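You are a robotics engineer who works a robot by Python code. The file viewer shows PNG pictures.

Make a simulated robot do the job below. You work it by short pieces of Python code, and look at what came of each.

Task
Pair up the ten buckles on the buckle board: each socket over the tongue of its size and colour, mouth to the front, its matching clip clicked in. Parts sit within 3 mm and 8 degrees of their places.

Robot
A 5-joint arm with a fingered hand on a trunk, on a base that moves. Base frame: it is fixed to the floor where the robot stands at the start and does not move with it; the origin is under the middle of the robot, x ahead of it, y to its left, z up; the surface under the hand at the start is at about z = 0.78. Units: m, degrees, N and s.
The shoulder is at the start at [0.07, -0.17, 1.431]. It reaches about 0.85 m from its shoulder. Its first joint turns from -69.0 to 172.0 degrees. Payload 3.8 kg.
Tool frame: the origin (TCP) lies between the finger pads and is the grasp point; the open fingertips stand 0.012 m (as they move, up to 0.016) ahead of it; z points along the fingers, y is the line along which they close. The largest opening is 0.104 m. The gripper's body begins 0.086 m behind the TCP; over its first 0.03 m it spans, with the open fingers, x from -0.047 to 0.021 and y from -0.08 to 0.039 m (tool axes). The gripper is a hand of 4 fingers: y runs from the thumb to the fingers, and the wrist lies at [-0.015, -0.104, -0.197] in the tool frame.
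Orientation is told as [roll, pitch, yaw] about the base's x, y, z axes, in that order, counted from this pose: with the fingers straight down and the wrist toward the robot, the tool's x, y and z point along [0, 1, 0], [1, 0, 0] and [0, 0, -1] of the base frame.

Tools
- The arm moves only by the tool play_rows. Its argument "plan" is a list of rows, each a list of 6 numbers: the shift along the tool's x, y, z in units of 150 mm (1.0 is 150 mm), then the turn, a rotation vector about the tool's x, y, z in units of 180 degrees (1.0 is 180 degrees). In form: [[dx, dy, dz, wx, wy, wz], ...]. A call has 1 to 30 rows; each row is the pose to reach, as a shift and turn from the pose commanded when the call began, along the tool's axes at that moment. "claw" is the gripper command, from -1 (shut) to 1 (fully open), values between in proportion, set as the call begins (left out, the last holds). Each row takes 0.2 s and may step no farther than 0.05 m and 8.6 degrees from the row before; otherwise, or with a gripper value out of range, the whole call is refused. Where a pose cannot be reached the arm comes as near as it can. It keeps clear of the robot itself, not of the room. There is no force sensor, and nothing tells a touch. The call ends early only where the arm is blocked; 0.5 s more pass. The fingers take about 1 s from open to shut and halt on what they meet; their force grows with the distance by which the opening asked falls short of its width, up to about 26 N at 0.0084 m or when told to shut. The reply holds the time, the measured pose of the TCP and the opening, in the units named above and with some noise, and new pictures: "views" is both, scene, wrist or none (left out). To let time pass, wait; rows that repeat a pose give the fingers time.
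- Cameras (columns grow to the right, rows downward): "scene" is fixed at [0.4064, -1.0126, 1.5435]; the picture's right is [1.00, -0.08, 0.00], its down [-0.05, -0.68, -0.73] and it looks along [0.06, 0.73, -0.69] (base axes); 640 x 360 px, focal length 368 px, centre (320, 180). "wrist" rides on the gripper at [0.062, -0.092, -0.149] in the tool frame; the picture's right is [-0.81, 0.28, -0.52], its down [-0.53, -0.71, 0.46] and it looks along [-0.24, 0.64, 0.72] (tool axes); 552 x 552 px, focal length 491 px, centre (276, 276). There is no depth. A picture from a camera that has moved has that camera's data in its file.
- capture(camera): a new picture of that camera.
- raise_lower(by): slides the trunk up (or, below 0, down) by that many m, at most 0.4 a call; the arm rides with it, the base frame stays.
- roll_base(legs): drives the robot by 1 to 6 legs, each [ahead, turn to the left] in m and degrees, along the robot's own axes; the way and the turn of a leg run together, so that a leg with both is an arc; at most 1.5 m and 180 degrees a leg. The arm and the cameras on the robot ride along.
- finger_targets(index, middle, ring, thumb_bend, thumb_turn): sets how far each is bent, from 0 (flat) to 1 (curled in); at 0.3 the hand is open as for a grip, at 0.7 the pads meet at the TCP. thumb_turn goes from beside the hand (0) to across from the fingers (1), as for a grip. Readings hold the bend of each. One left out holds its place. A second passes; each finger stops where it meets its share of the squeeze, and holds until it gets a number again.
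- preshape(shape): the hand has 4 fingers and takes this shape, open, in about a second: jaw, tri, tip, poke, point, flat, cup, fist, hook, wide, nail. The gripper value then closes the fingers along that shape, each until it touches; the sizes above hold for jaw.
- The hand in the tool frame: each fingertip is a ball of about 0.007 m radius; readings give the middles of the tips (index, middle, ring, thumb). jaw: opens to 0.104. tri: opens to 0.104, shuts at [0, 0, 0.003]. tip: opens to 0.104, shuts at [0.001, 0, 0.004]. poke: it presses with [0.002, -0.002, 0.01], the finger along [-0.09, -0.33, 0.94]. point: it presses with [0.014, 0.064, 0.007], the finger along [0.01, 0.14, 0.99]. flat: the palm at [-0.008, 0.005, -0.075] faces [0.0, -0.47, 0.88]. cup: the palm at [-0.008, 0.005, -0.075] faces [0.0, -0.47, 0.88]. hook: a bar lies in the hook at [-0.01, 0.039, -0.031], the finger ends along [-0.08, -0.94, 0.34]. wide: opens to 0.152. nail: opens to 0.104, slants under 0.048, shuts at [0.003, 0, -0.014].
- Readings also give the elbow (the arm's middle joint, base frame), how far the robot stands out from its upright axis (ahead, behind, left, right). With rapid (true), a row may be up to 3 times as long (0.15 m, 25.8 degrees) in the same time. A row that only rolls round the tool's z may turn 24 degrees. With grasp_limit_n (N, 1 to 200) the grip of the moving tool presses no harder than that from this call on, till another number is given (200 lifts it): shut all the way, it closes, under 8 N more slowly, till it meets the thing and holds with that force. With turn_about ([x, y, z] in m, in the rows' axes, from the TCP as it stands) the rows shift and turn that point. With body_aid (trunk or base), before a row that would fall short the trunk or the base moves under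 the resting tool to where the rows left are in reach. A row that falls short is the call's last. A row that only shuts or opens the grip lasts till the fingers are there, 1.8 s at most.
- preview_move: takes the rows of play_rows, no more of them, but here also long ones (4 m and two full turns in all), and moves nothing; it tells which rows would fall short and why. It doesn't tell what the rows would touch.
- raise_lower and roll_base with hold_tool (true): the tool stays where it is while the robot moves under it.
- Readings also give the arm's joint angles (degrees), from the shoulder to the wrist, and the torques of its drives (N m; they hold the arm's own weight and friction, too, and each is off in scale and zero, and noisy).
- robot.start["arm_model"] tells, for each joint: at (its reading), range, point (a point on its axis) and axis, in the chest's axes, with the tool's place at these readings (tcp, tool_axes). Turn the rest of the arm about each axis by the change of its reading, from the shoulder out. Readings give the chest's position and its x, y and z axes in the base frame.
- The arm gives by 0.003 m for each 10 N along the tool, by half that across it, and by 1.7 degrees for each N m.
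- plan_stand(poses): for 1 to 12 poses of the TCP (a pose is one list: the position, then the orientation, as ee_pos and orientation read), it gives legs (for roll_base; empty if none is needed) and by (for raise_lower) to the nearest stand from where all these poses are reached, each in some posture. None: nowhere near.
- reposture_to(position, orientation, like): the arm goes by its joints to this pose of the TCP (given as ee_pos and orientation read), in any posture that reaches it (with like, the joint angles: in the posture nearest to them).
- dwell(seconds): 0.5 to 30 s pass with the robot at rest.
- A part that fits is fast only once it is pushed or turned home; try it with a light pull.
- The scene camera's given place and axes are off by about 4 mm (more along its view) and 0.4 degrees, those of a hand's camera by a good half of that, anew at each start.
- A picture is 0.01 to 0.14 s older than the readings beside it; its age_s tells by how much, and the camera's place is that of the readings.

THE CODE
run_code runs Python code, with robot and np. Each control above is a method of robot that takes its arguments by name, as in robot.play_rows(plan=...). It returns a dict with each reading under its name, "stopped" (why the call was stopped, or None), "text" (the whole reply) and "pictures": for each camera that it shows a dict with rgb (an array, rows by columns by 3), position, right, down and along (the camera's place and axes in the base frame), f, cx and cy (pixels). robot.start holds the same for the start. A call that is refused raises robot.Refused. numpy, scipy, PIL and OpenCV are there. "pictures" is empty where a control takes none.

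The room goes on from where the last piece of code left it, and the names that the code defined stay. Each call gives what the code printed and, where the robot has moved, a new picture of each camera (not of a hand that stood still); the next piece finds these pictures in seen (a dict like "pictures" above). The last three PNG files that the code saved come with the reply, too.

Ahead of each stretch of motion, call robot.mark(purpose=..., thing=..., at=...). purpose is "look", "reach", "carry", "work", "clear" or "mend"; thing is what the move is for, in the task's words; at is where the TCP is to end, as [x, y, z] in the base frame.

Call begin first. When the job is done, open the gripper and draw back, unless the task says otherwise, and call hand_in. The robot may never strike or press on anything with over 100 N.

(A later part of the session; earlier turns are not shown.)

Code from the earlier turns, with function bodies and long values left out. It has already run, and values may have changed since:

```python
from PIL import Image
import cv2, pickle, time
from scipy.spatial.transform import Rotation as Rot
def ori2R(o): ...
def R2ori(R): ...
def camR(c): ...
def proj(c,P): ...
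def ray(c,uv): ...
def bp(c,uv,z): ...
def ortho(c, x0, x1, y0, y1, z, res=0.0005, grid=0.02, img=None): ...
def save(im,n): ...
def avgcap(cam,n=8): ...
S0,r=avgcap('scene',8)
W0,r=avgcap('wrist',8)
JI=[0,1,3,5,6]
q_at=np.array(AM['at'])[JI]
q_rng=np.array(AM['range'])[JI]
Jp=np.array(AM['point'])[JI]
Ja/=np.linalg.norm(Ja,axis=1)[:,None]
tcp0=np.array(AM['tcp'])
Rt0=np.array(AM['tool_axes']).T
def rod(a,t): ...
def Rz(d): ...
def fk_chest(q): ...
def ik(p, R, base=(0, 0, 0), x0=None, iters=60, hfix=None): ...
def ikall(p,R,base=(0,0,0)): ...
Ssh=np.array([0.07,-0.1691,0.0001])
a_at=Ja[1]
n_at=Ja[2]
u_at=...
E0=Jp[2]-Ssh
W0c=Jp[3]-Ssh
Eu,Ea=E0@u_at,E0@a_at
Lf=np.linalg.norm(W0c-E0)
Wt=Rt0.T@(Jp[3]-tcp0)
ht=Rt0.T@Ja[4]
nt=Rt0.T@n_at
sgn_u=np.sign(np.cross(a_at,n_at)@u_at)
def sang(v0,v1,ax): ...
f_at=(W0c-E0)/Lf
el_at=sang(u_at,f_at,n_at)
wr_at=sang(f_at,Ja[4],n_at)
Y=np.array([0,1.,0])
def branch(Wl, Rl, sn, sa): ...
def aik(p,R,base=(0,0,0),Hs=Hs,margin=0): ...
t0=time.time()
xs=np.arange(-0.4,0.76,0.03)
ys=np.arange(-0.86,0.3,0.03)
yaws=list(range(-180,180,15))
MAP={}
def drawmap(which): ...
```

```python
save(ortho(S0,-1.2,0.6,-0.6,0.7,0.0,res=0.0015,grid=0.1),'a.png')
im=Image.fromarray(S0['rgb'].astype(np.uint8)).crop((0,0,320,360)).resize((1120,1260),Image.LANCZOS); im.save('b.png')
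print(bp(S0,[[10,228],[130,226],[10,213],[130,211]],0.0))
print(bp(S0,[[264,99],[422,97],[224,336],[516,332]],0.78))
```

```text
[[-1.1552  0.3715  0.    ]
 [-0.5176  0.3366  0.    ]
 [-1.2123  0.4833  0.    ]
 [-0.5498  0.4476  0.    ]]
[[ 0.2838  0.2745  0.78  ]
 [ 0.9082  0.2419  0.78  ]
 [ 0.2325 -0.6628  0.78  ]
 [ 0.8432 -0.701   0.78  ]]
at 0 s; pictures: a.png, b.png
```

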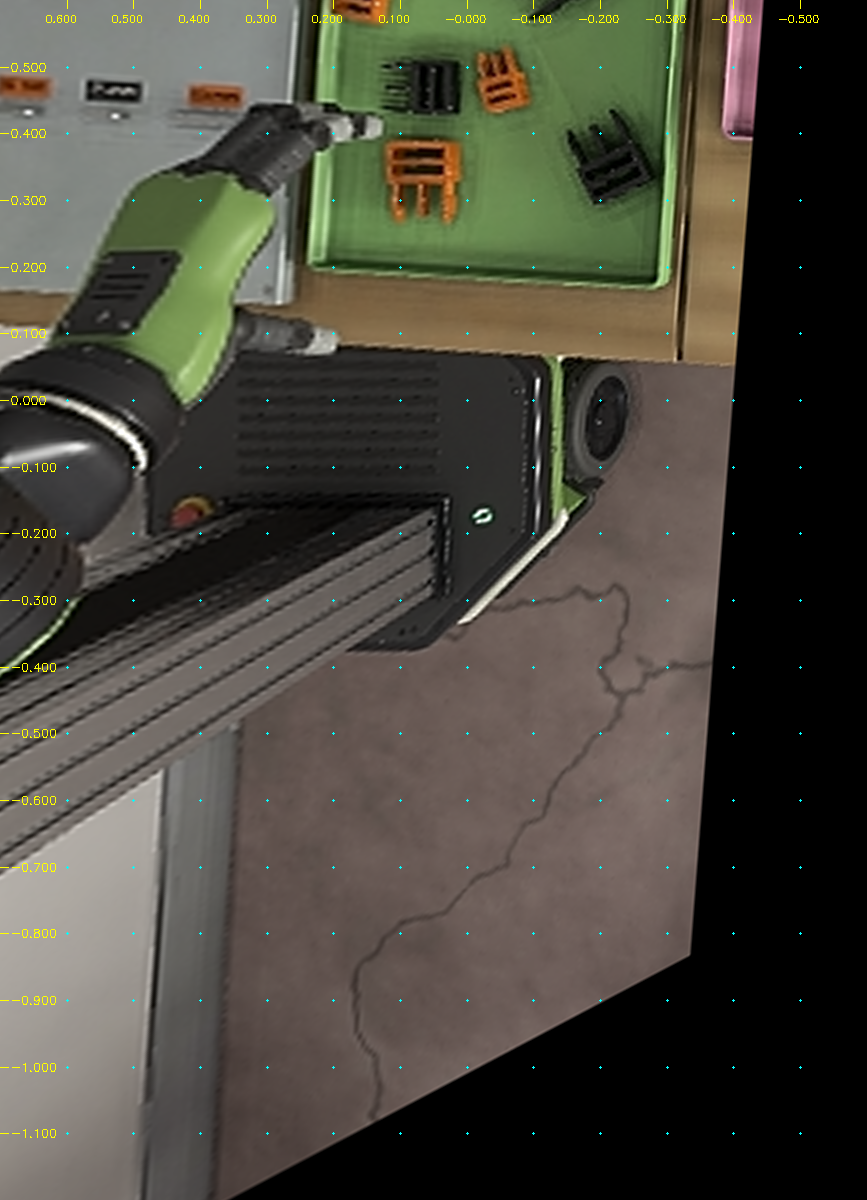

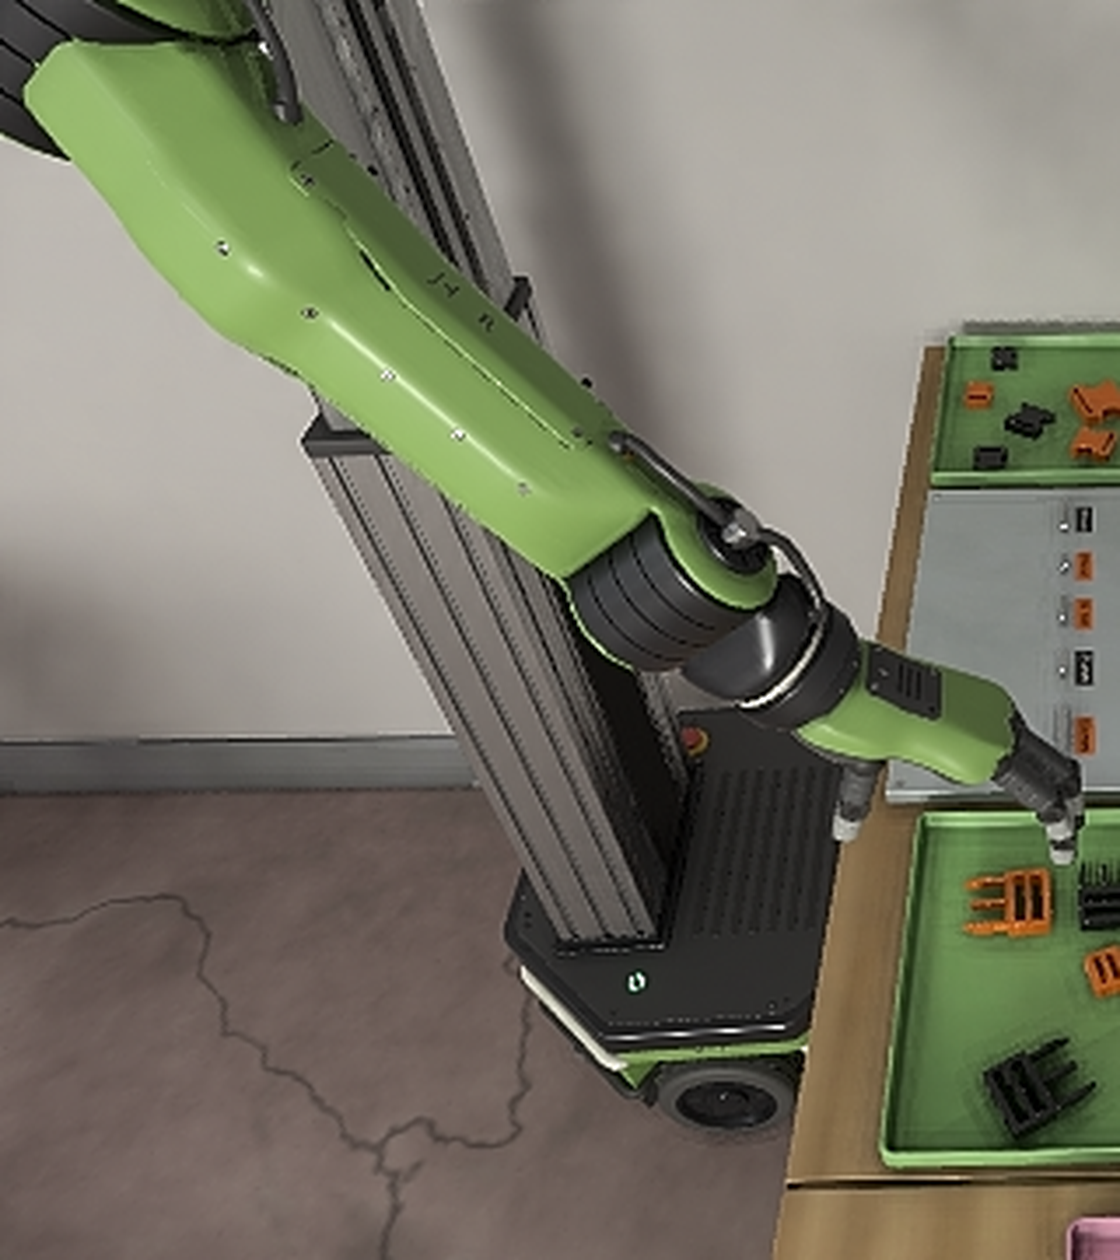

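```python
LOG=[]
def log(r,tag=''):
    LOG.append((tag,{k:v for k,v in r.items() if k not in('pictures','text')})); 
    global ST
    if 'ee_pos' in r: ST=r
    return r
def brief(r):
    print('t',r['clock'],'pos',r['ee_pos'],'ori',r['orientation'],'w',r['gripper_width'],'q',np.array(r['joint angles'])[JI],'base',r['robot x, y, heading'],'chest',r['chest position'],'stopped',r['stopped'])
ST=robot.start
PICS={'S0':S0,'W0':W0}
robot.mark(purpose='reach',thing='orange 32 mm socket',at=[0.462,0.066,0.80])
r=log(robot.roll_base(legs=[[-0.08,35]]),'base'); print(r['text'])
W1,_=avgcap('wrist',8); S1,_=avgcap('scene',4); PICS['W1']=W1; PICS['S1']=S1
print({k:v for k,v in W1.items() if k!='rgb'})
save(ortho(W1,0.3,0.75,-0.45,0.1,0.79,res=0.0004,grid=0.05),'a.png')
```

```text
clock: 2.3
ee_pos: [0.5334, -0.284, 0.9819]
orientation: [0.0, 0.0, 34.9]
gripper_width: 0.1037
shape: jaw
bend: [0.3, 0.3, 0.3, 0.3, 0.97]
fingertips: [[0.006, 0.058, 0.0031], [-0.011, 0.0592, 0.0032], [-0.0285, 0.0589, 0.0003], [0.0003, -0.0586, 0.0019]]
joint angles: [-53.0, 88.5, 0.0, 82.3, 0.0, 7.7, 88.5]
joint torques: [3.64, 10.72, 0.13, 0.28, 0.13, 0.1, 0.07]
elbow: [0.2806, -0.3962, 1.4011]
trunk travel left (down, up): [-0.883, 0.057]
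robot x, y, heading: [-0.0741, -0.0253, 34.7]
stands out: [0.426, 0.272, 0.309, 0.617]
chest position: [-0.075, -0.0245, 1.4306]
chest axes: [[0.8199, 0.5724, 0.0001], [-0.5724, 0.8199, 0.0004], [0.0002, -0.0004, 1.0]]
{'position': array([ 0.4231, -0.2836,  1.131 ]), 'right': array([ 0.6897, -0.5061,  0.518 ]), 'down': array([-0.2792, -0.8458, -0.4547]), 'along': array([ 0.6682,  0.1689, -0.7246]), 'f': 491.1, 'cx': 276.0, 'cy': 276.0, 'age_s': 0.02, 'sd': np.float32(3.719239), 'psd': array([0., 0., 0.])}
at 2 s; pictures: scene, wrist, a.png
```

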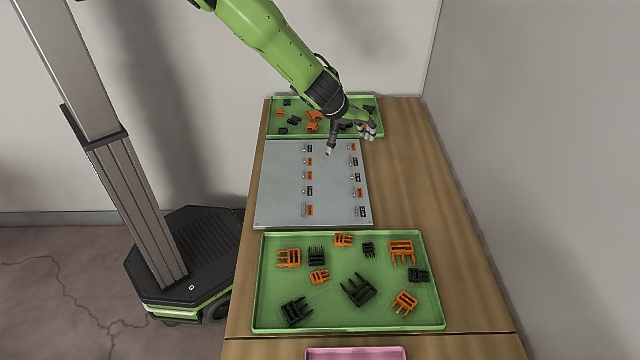

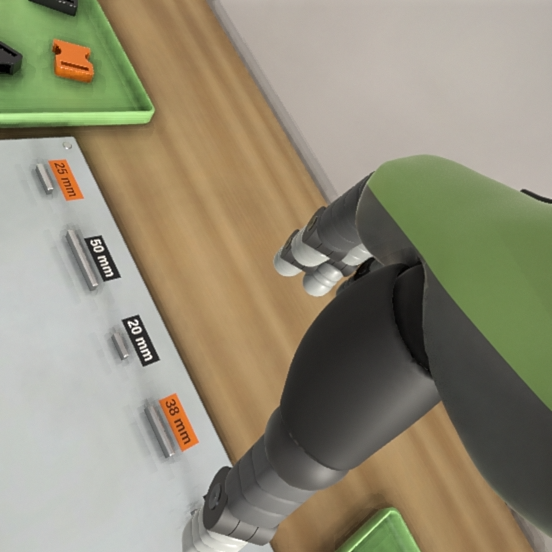

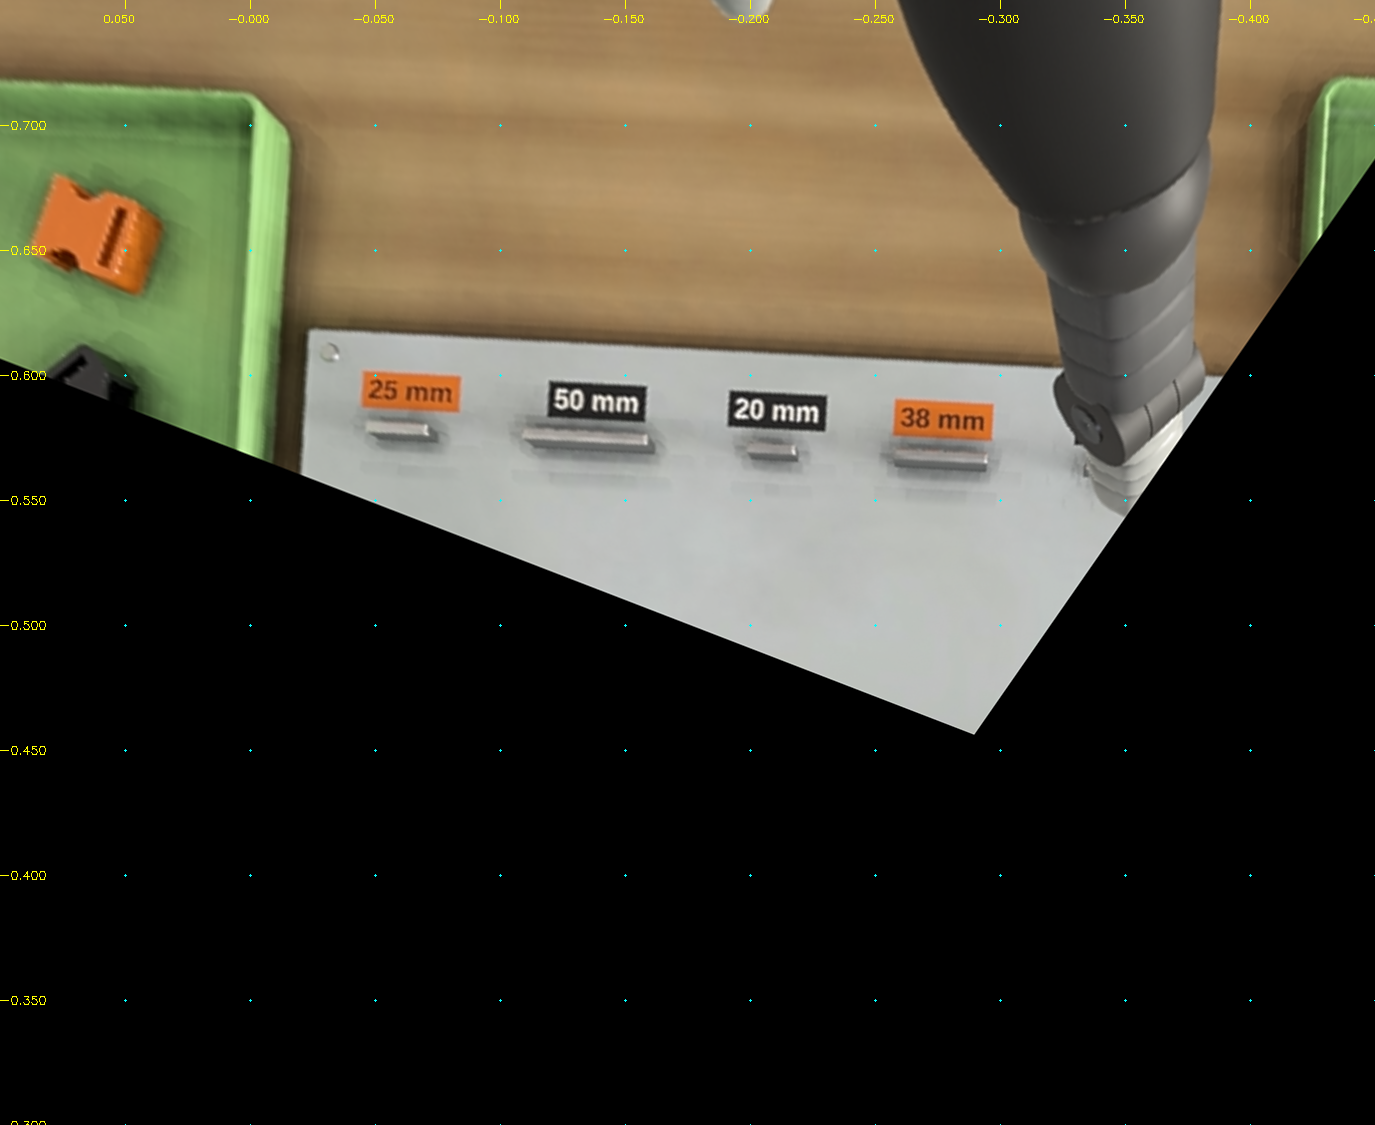

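```python
for c in [robot.start['pictures']['wrist'],W0,W1,seen['wrist']]:
    print({k:v for k,v in c.items() if k!='rgb'})
r=robot.capture(camera='wrist'); print({k:v for k,v in r.items() if k!='pictures'}, {k:v for k,v in r['pictures']['wrist'].items() if k!='rgb'})
S1b,_=avgcap('scene',8)
Image.fromarray(S1b['rgb'].astype(np.uint8)).crop((280,135,380,225)).resize((1200,1080),Image.BICUBIC).save('a.png')
Image.fromarray(W1['rgb'].astype(np.uint8)).crop((0,130,220,480)).resize((880,1400),Image.BICUBIC).save('b.png')
```

```text
{'position': array([ 0.2584, -0.4999,  1.1305]), 'right': array([ 0.2764, -0.8096,  0.5179]), 'down': array([-0.7123, -0.5343, -0.4551]), 'along': array([ 0.6451, -0.2431, -0.7244]), 'f': 491.1, 'cx': 276.0, 'cy': 276.0, 'age_s': 0.022}
{'position': array([ 0.2584, -0.4999,  1.1305]), 'right': array([ 0.2764, -0.8096,  0.5179]), 'down': array([-0.7123, -0.5343, -0.4551]), 'along': array([ 0.6451, -0.2431, -0.7244]), 'f': 491.1, 'cx': 276.0, 'cy': 276.0, 'age_s': 0.022, 'sd': np.float32(3.9061942), 'psd': array([0., 0., 0.])}
{'position': array([ 0.4231, -0.2836,  1.131 ]), 'right': array([ 0.6897, -0.5061,  0.518 ]), 'down': array([-0.2792, -0.8458, -0.4547]), 'along': array([ 0.6682,  0.1689, -0.7246]), 'f': 491.1, 'cx': 276.0, 'cy': 276.0, 'age_s': 0.02, 'sd': np.float32(3.719239), 'psd': array([0., 0., 0.])}
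{'position': array([ 0.4231, -0.2836,  1.131 ]), 'right': array([ 0.6897, -0.5061,  0.518 ]), 'down': array([-0.2792, -0.8458, -0.4547]), 'along': array([ 0.6682,  0.1689, -0.7246]), 'f': 491.1, 'cx': 276.0, 'cy': 276.0, 'age_s': 0.02}
{'stopped': None, 'text': 'taken', 'taken': ''} {'position': array([ 0.4231, -0.2836,  1.131 ]), 'right': array([ 0.6897, -0.5061,  0.518 ]), 'down': array([-0.2792, -0.8458, -0.4547]), 'along': array([ 0.6682,  0.1689, -0.7246]), 'f': 491.1, 'cx': 276.0, 'cy': 276.0, 'age_s': 0.02}
at 2 s; pictures: a.png, b.png
```

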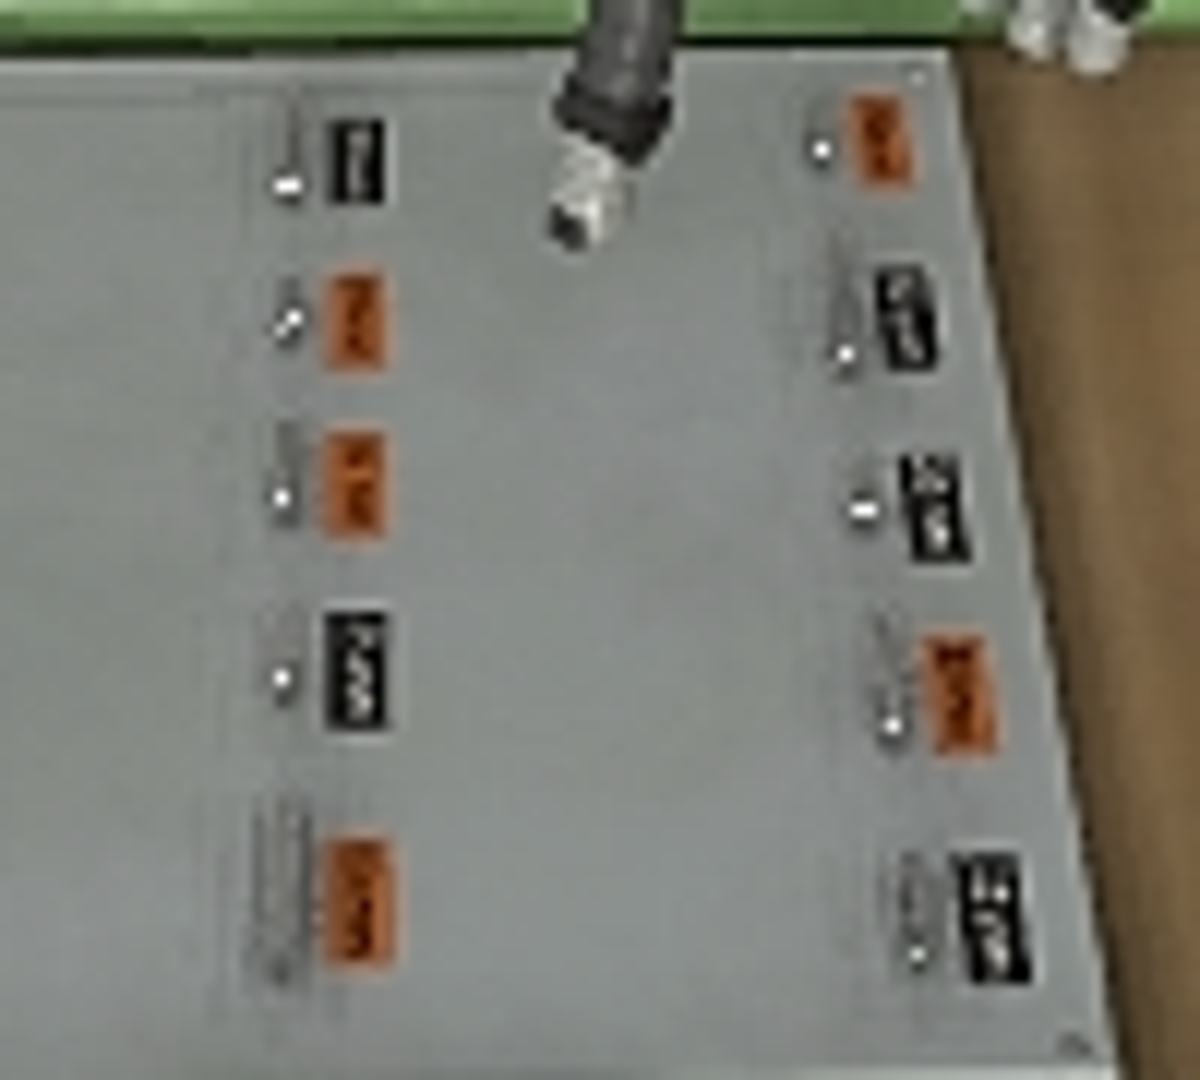

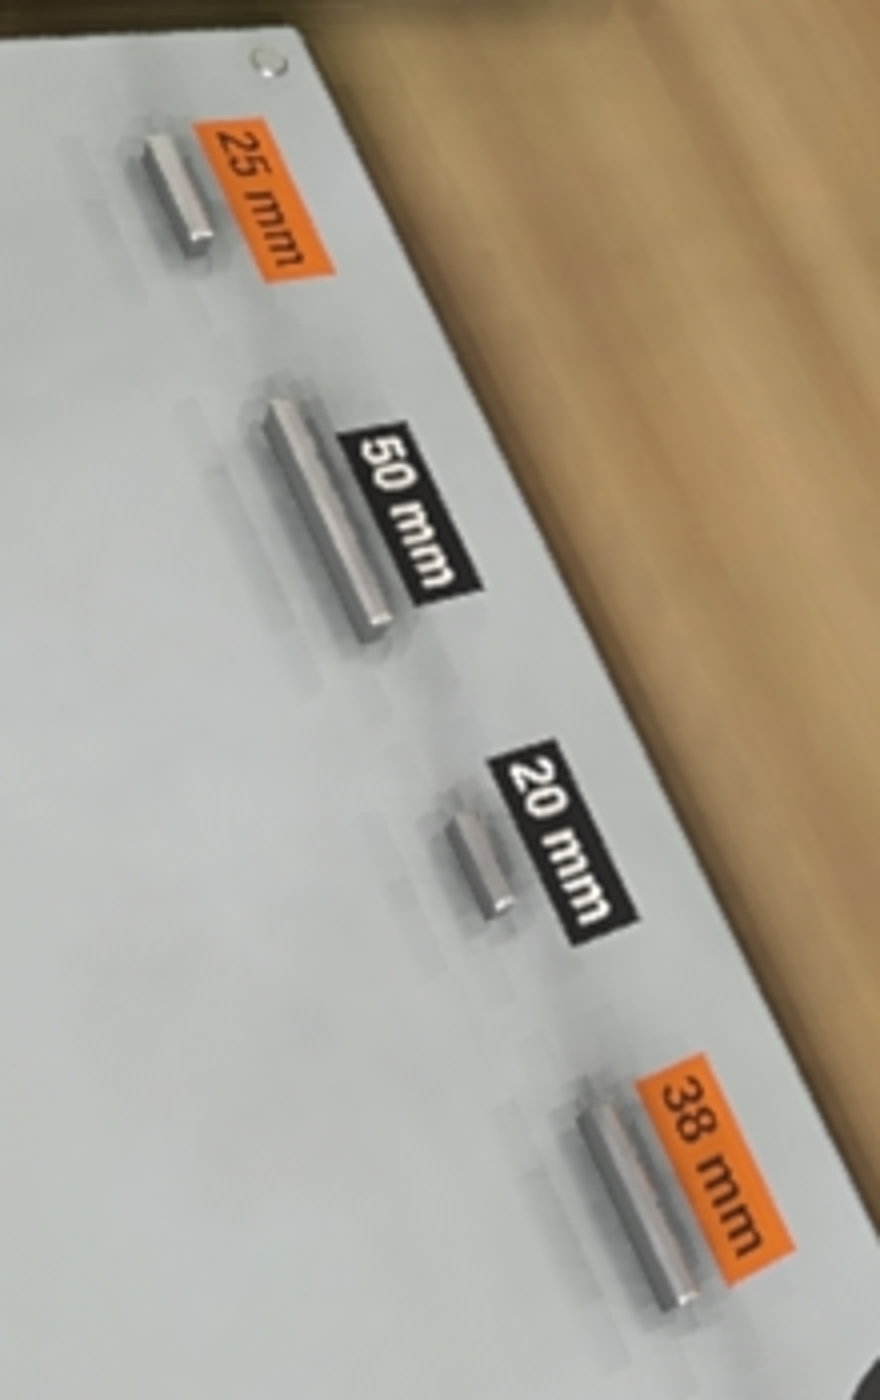

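```python
r=log(robot.roll_base(legs=[[-0.10,35]]),'base'); brief(r); print(r['chest axes'])
W2,_=avgcap('wrist',8); PICS['W2']=W2
print({k:v for k,v in W2.items() if k!='rgb'})
save(ortho(W2,0.3,0.75,-0.1,0.3,0.795,res=0.0004,grid=0.05),'a.png')
```

```text
t 4.7 pos [0.5131, 0.0339, 0.9814] ori [0.0, 0.0, 69.8] w 0.1037 q [-53.   88.5  82.2   7.8  88.5] base [-0.1358, -0.104, 69.9] chest [-0.1349, -0.102, 1.4313] stopped None
[[0.3454, 0.9384, -0.0002], [-0.9384, 0.3454, 0.0003], [0.0003, 0.0001, 1.0]]
{'position': array([ 0.4229, -0.0309,  1.1306]), 'right': array([ 0.8564, -0.0223,  0.5159]), 'down': array([ 0.2523, -0.8535, -0.4559]), 'along': array([ 0.4506,  0.5206, -0.7252]), 'f': 491.1, 'cx': 276.0, 'cy': 276.0, 'age_s': 0.024, 'sd': np.float32(7.5094924), 'psd': array([0., 0., 0.])}
at 5 s; pictures: scene, wrist, a.png
```

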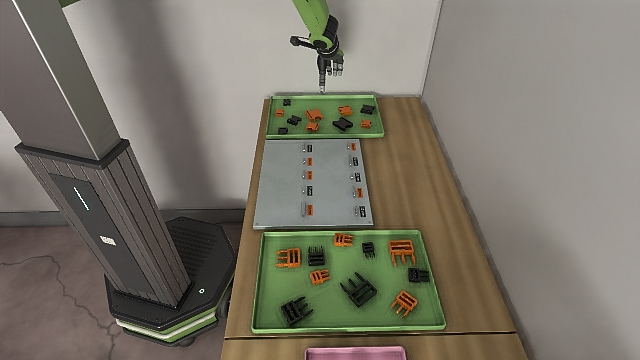

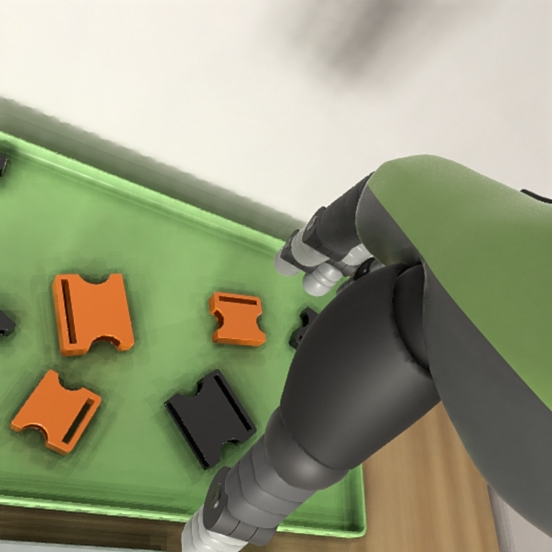

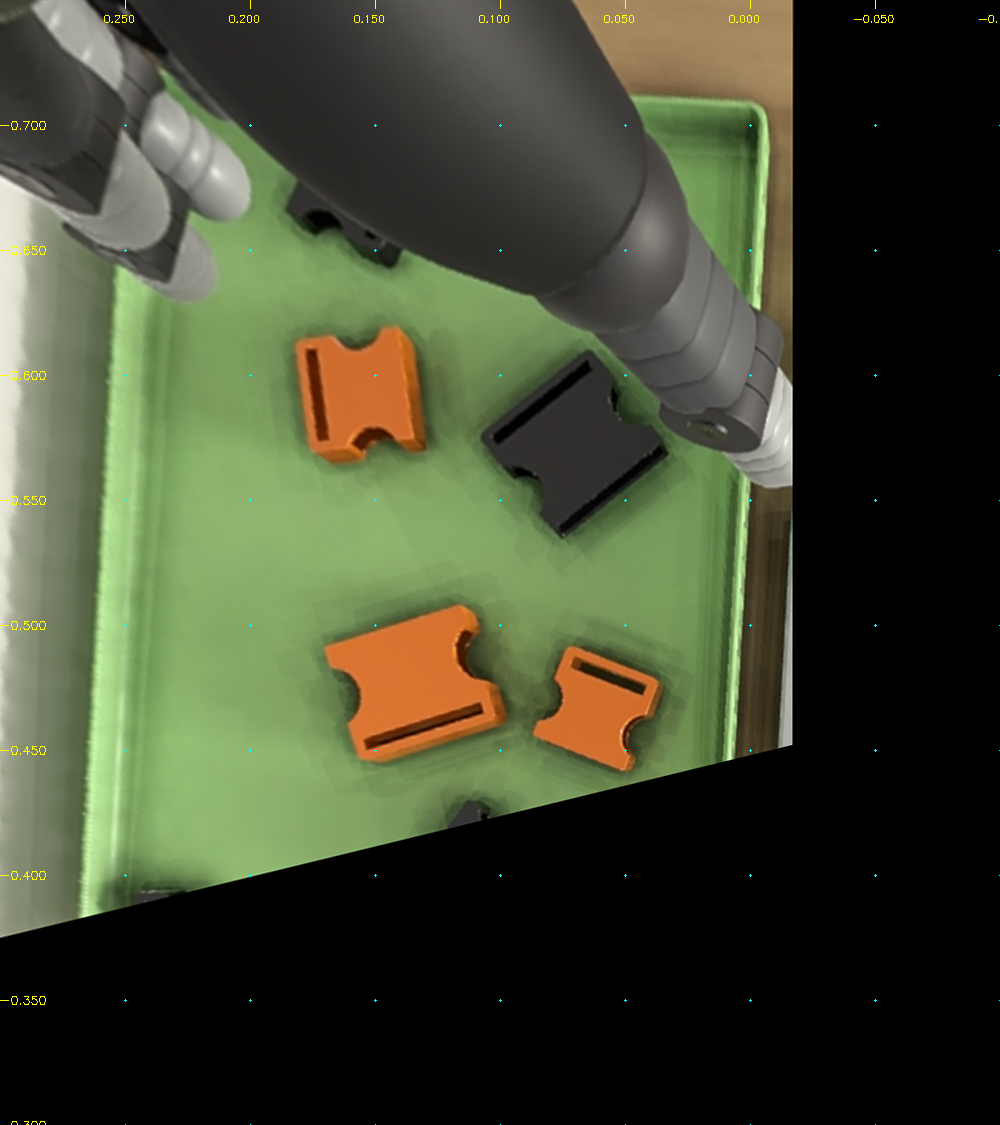

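```python
def chestT(r=None):
    r=r or ST; ax=np.array(r['chest axes']); hd=np.degrees(np.arctan2(ax[0,1]-ax[1,0],ax[0,0]+ax[1,1])); p=np.array(r['chest position'])
    return np.array([p[0],p[1],hd]),p[2]
def qnow(r=None): return np.array((r or ST)['joint angles'])[JI]
def fk_world(q,base,H):
    p,R,pts,_=fk_chest(q); Rb=Rz(base[2]); o=np.array([base[0],base[1],H])
    return Rb@p+o,Rb@R
CMD={'p':tcp0.copy(),'R':Rt0.copy(),'q':q_at.copy()}
def rows_from(poses):
    p0,Rc=CMD['p'],CMD['R']; rows=[]
    for p,R in poses:
        rows.append(list(np.r_[Rc.T@(p-p0)/0.15, Rot.from_matrix(Rc.T@R).as_rotvec()/np.pi]))
    return [[float(x) for x in r_] for r_ in rows]
def qpath(qs,step=0.035,ang=7.0,nmin=1):
    # joint-space path through qs (list), from CMD q; eased; returns list of q
    Q=np.array([CMD['q']]+list(qs)); dense=[Q[0]]
    for a,b in zip(Q[:-1],Q[1:]):
        dense+= [a+(b-a)*t for t in np.linspace(0,1,41)[1:]]
    dense=np.array(dense); P=[fk_chest(q)[:2] for q in dense]
    d=np.array([0]+[max(np.linalg.norm(P[i+1][0]-P[i][0])/step, np.degrees(Rot.from_matrix(P[i][1].T@P[i+1][1]).magnitude())/ang, np.abs(dense[i+1]-dense[i]).max()/10) for i in range(len(P)-1)])
    s_=np.cumsum(d+1e-9); L=s_[-1]; n=max(nmin,int(np.ceil(L+ (1 if L>1.5 else 0))))
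    w=np.ones(n); 
    if n>=3: w[0]=w[-1]=0.5
    ts=np.cumsum(w)/w.sum()*L
    return [np.array([np.interp(t,s_,dense[:,j]) for j in range(5)]) for t in ts]
def play_q(path,claw=None,preview=False,**kw):
    r=None
    for i in range(0,len(path),30):
        chunk=path[i:i+30]; poses=[fk_chest(q)[:2] for q in chunk]; rows=rows_from(poses)
        if preview: return robot.preview_move(plan=rows)
        if claw is not None: kw['claw']=float(claw)
        r=log(robot.play_rows(plan=rows,**kw),'rows')
        CMD.update(p=poses[-1][0],R=poses[-1][1],q=np.array(chunk[-1]))
        extra=[k for k in r if k not in robot.start and k!='pictures']
        if r['stopped'] or extra: print('!!',r['stopped'],{k:r[k] for k in extra})
        if r['stopped']: break
    return r
def solve_up(p,yaw,base=None,seed=None,R=None):
    if base is None: base=chestT()[0]
    if seed is None: seed=np.r_[CMD['q'],chestT()[1]]
    x,e=ik_free(p,ori2R([0,0,yaw]) if R is None else R,base,seed)
    assert e<1e-4,(x,e)
    return x[:5],x[5]
def ik_free(p,R,base,x0):
    # trunk height unbounded
    x0=np.array(x0,float); p=np.array(p,float); dz=x0[5]-1.05
    x,e=ik(p-[0,0,dz],R,base,np.r_[x0[:5],1.05]); x[5]+=dz
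    return x,e
def claw_for(w): return float(np.clip(2*w/0.104-1,-1,1))
r=log(robot.preshape(shape='tip'),'shape'); print(r['text'])
q,H=solve_up([0.462,0.062,0.80],68); print(q,H)
path=qpath([q]); print(len(path), play_q(path,preview=True)['text'])
```

```text
clock: 5.6
ee_pos: [0.5132, 0.0336, 0.9815]
orientation: [0.0, 0.0, 69.8]
gripper_width: 0.0975
shape: tip
bend: [0.31, 0.9, 0.92, 0.3, 0.97]
fingertips: [[0.0004, 0.0577, 0.0028], [-0.0096, -0.0032, -0.0428], [-0.0253, -0.0077, -0.0497], [0.0003, -0.0586, 0.0019]]
joint angles: [-53.0, 88.5, 0.0, 82.2, 0.0, 7.8, 88.5]
joint torques: [3.25, 10.43, 0.19, 0.24, 0.16, 0.17, 0.01]
elbow: [0.3716, -0.2006, 1.4052]
trunk travel left (down, up): [-0.883, 0.057]
robot x, y, heading: [-0.1358, -0.104, 69.9]
stands out: [0.418, 0.272, 0.309, 0.617]
chest position: [-0.1349, -0.1023, 1.4313]
chest axes: [[0.3456, 0.9384, 0.0], [-0.9384, 0.3456, 0.0004], [0.0003, -0.0001, 1.0]]
[-52.999   89.2377  94.6926  -5.7595  90.6723] 1.2509547898054612
3 every row is in reach
fingertips at the last pose, as now bent (base frame): [[0.483, 0.117, 0.978], [0.468, 0.056, 1.023], [0.482, 0.046, 1.031], [0.439, 0.008, 0.978]]
at 6 s; pictures: scene, wrist
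```

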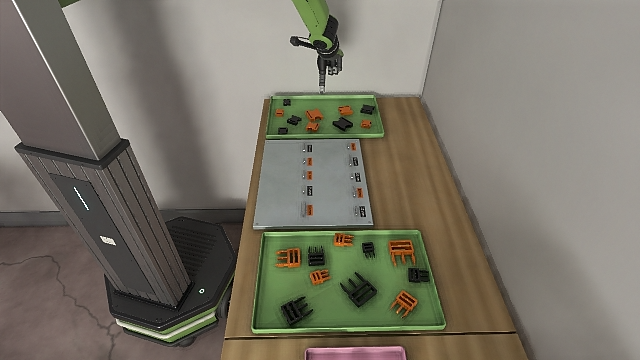

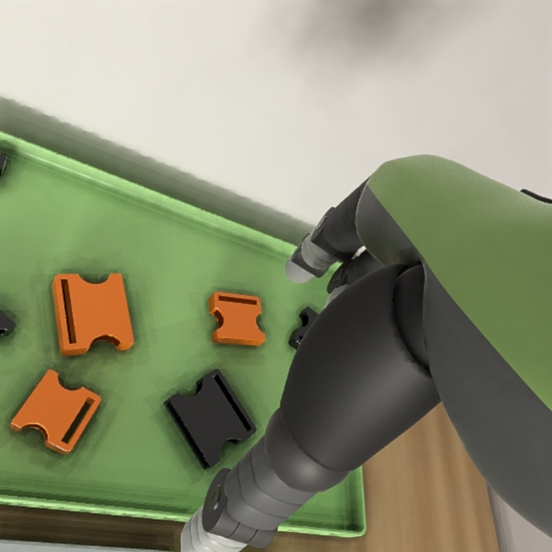

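```python
r=play_q(path,claw=claw_for(0.046)); brief(r); print(r['fingertips'],r['bend'])
def snap(name,n=6):
    c,_=avgcap('wrist',n); c['st']={k:v for k,v in ST.items() if k not in('pictures','text')}; c['qcmd']=CMD['q'].copy(); PICS[name]=c; return c
W3=snap('W3'); print(W3['sd'],W3['position'])
r=log(robot.raise_lower(by=-0.11),'trunk'); brief(r)
W4=snap('W4'); print(W4['sd'],W4['position'])
save(ortho(W3,0.3,0.7,-0.02,0.3,0.795,res=0.0004,grid=0.05),'a.png')
save(ortho(W4,0.38,0.58,0.0,0.22,0.795,res=0.0002,grid=0.02),'b.png')
```

```text
!! None {"joints allow a turn about the tool's z of": [10.0, 0.0]}
t 8.7 pos [0.4633, 0.0619, 0.9799] ori [0.0, 0.0, 68.1] w 0.0527 q [-53.   89.3  94.7  -5.8  90.7] base [-0.1358, -0.104, 69.9] chest [-0.1348, -0.1023, 1.4314] stopped None
[[0.0002, 0.0306, 0.004], [-0.0091, -0.0033, -0.0474], [-0.0247, -0.0076, -0.0545], [-0.0002, -0.0364, 0.003]] [0.51, 0.93, 0.95, 0.47, 1.0]
7.436385 [0.3715 0.0018 1.1277]
t 10.5 pos [0.4623, 0.0635, 0.8701] ori [0.0, 0.0, 68.1] w 0.0454 q [-53.   89.3  94.7  -5.8  90.7] base [-0.1358, -0.104, 69.9] chest [-0.1358, -0.1023, 1.3213] stopped None
6.827343 [0.3706 0.0011 1.0177]
at 10 s; pictures: scene, wrist, a.png, b.png
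```

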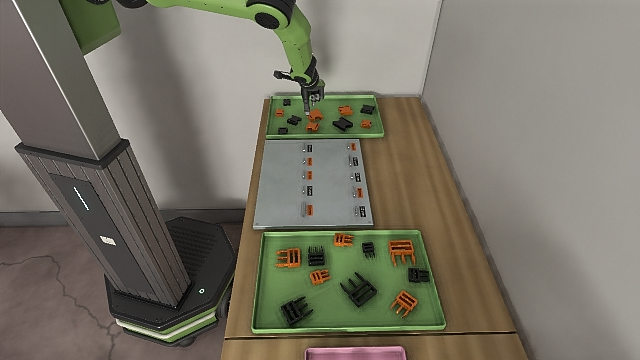

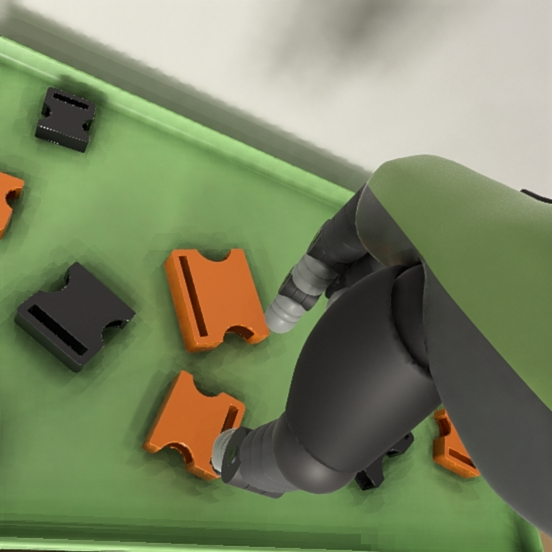

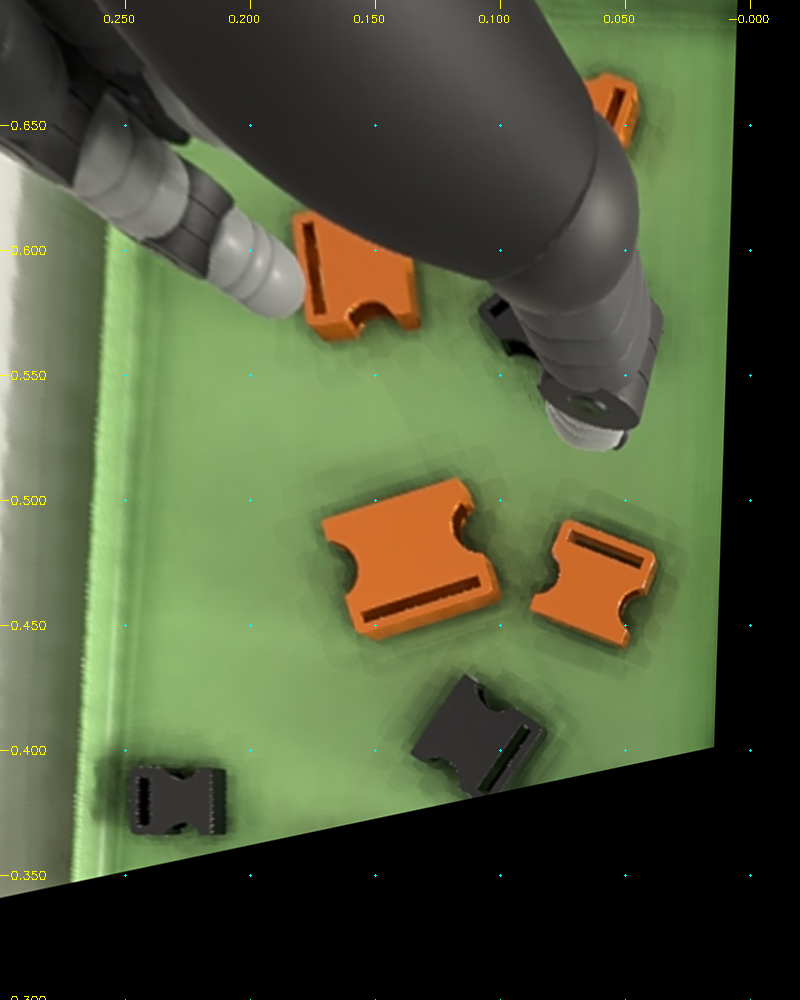

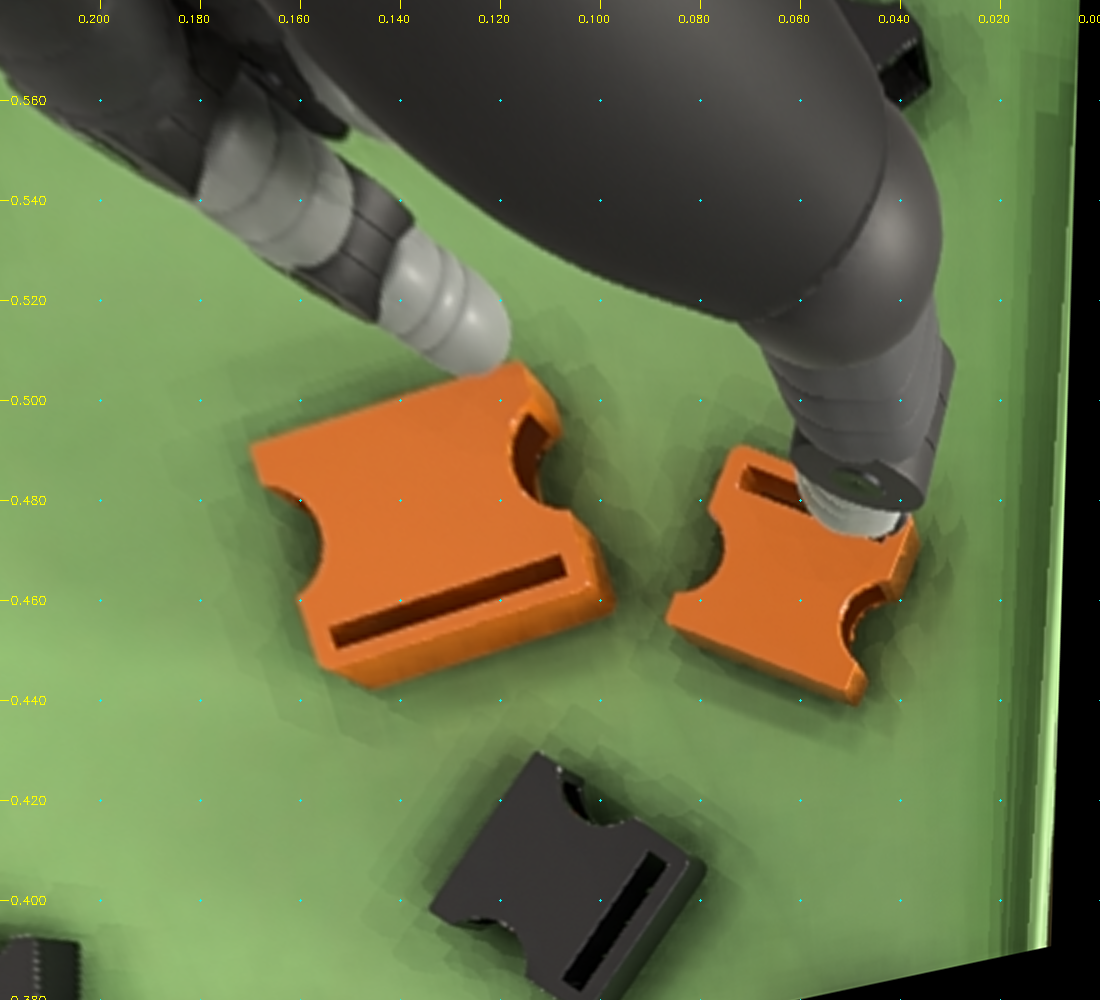

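```python
def zoom(c,x0,y0,x1,y1,k=None,gamma=1.0,ticks=10):
    k=k or max(1,int(1100/max(x1-x0,y1-y0)))
    img=np.clip(c['rgb'],0,255).astype(np.float32)
    M=np.array([[k,0,-k*x0+(k-1)/2],[0,k,-k*y0+(k-1)/2]],np.float32)
    im=cv2.warpAffine(img,M,((x1-x0)*k,(y1-y0)*k),flags=cv2.INTER_CUBIC)
    im=np.ascontiguousarray((255*(np.clip(im,0,255)/255)**gamma).astype(np.uint8))
    if ticks:
        for x in range((x0//ticks+1)*ticks,x1,ticks):
            cv2.line(im,((x-x0)*k,0),((x-x0)*k,6),(255,255,0),1); cv2.putText(im,str(x),((x-x0)*k-12,18),0,0.38,(255,255,0),1)
            for y in range((y0//ticks+1)*ticks,y1,ticks): cv2.circle(im,((x-x0)*k,(y-y0)*k),1,(0,255,255),-1)
        for y in range((y0//ticks+1)*ticks,y1,ticks):
            cv2.line(im,(0,(y-y0)*k),(6,(y-y0)*k),(255,255,0),1); cv2.putText(im,str(y),(8,(y-y0)*k+4),0,0.38,(255,255,0),1)
    return im,(x0,y0,k)
ims=[robot.capture(camera='wrist')['pictures']['wrist']['rgb'].astype(float) for i in range(6)]
print([i.mean().round(2) for i in ims], (ims[0]-ims[1]).std(), (ims[2]-ims[3])[100:200,150:200].std())
W4,_=avgcap('wrist',16); W4['st']=PICS['W4']['st']; W4['qcmd']=CMD['q'].copy(); PICS['W4']=W4
save(zoom(W4,135,235,295,495,k=5)[0],'a.png')
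save(zoom(W4,0,240,150,390,k=7,gamma=0.5)[0],'b.png')
save(zoom(W2,150,350,270,480,k=8,gamma=0.5)[0],'c.png')
```

```text
[np.float64(127.33), np.float64(132.66), np.float64(121.04), np.float64(117.63), np.float64(123.78), np.float64(125.14)] 2.5314150817047927 1.3937366417894976
at 10 s; pictures: a.png, b.png, c.png
```

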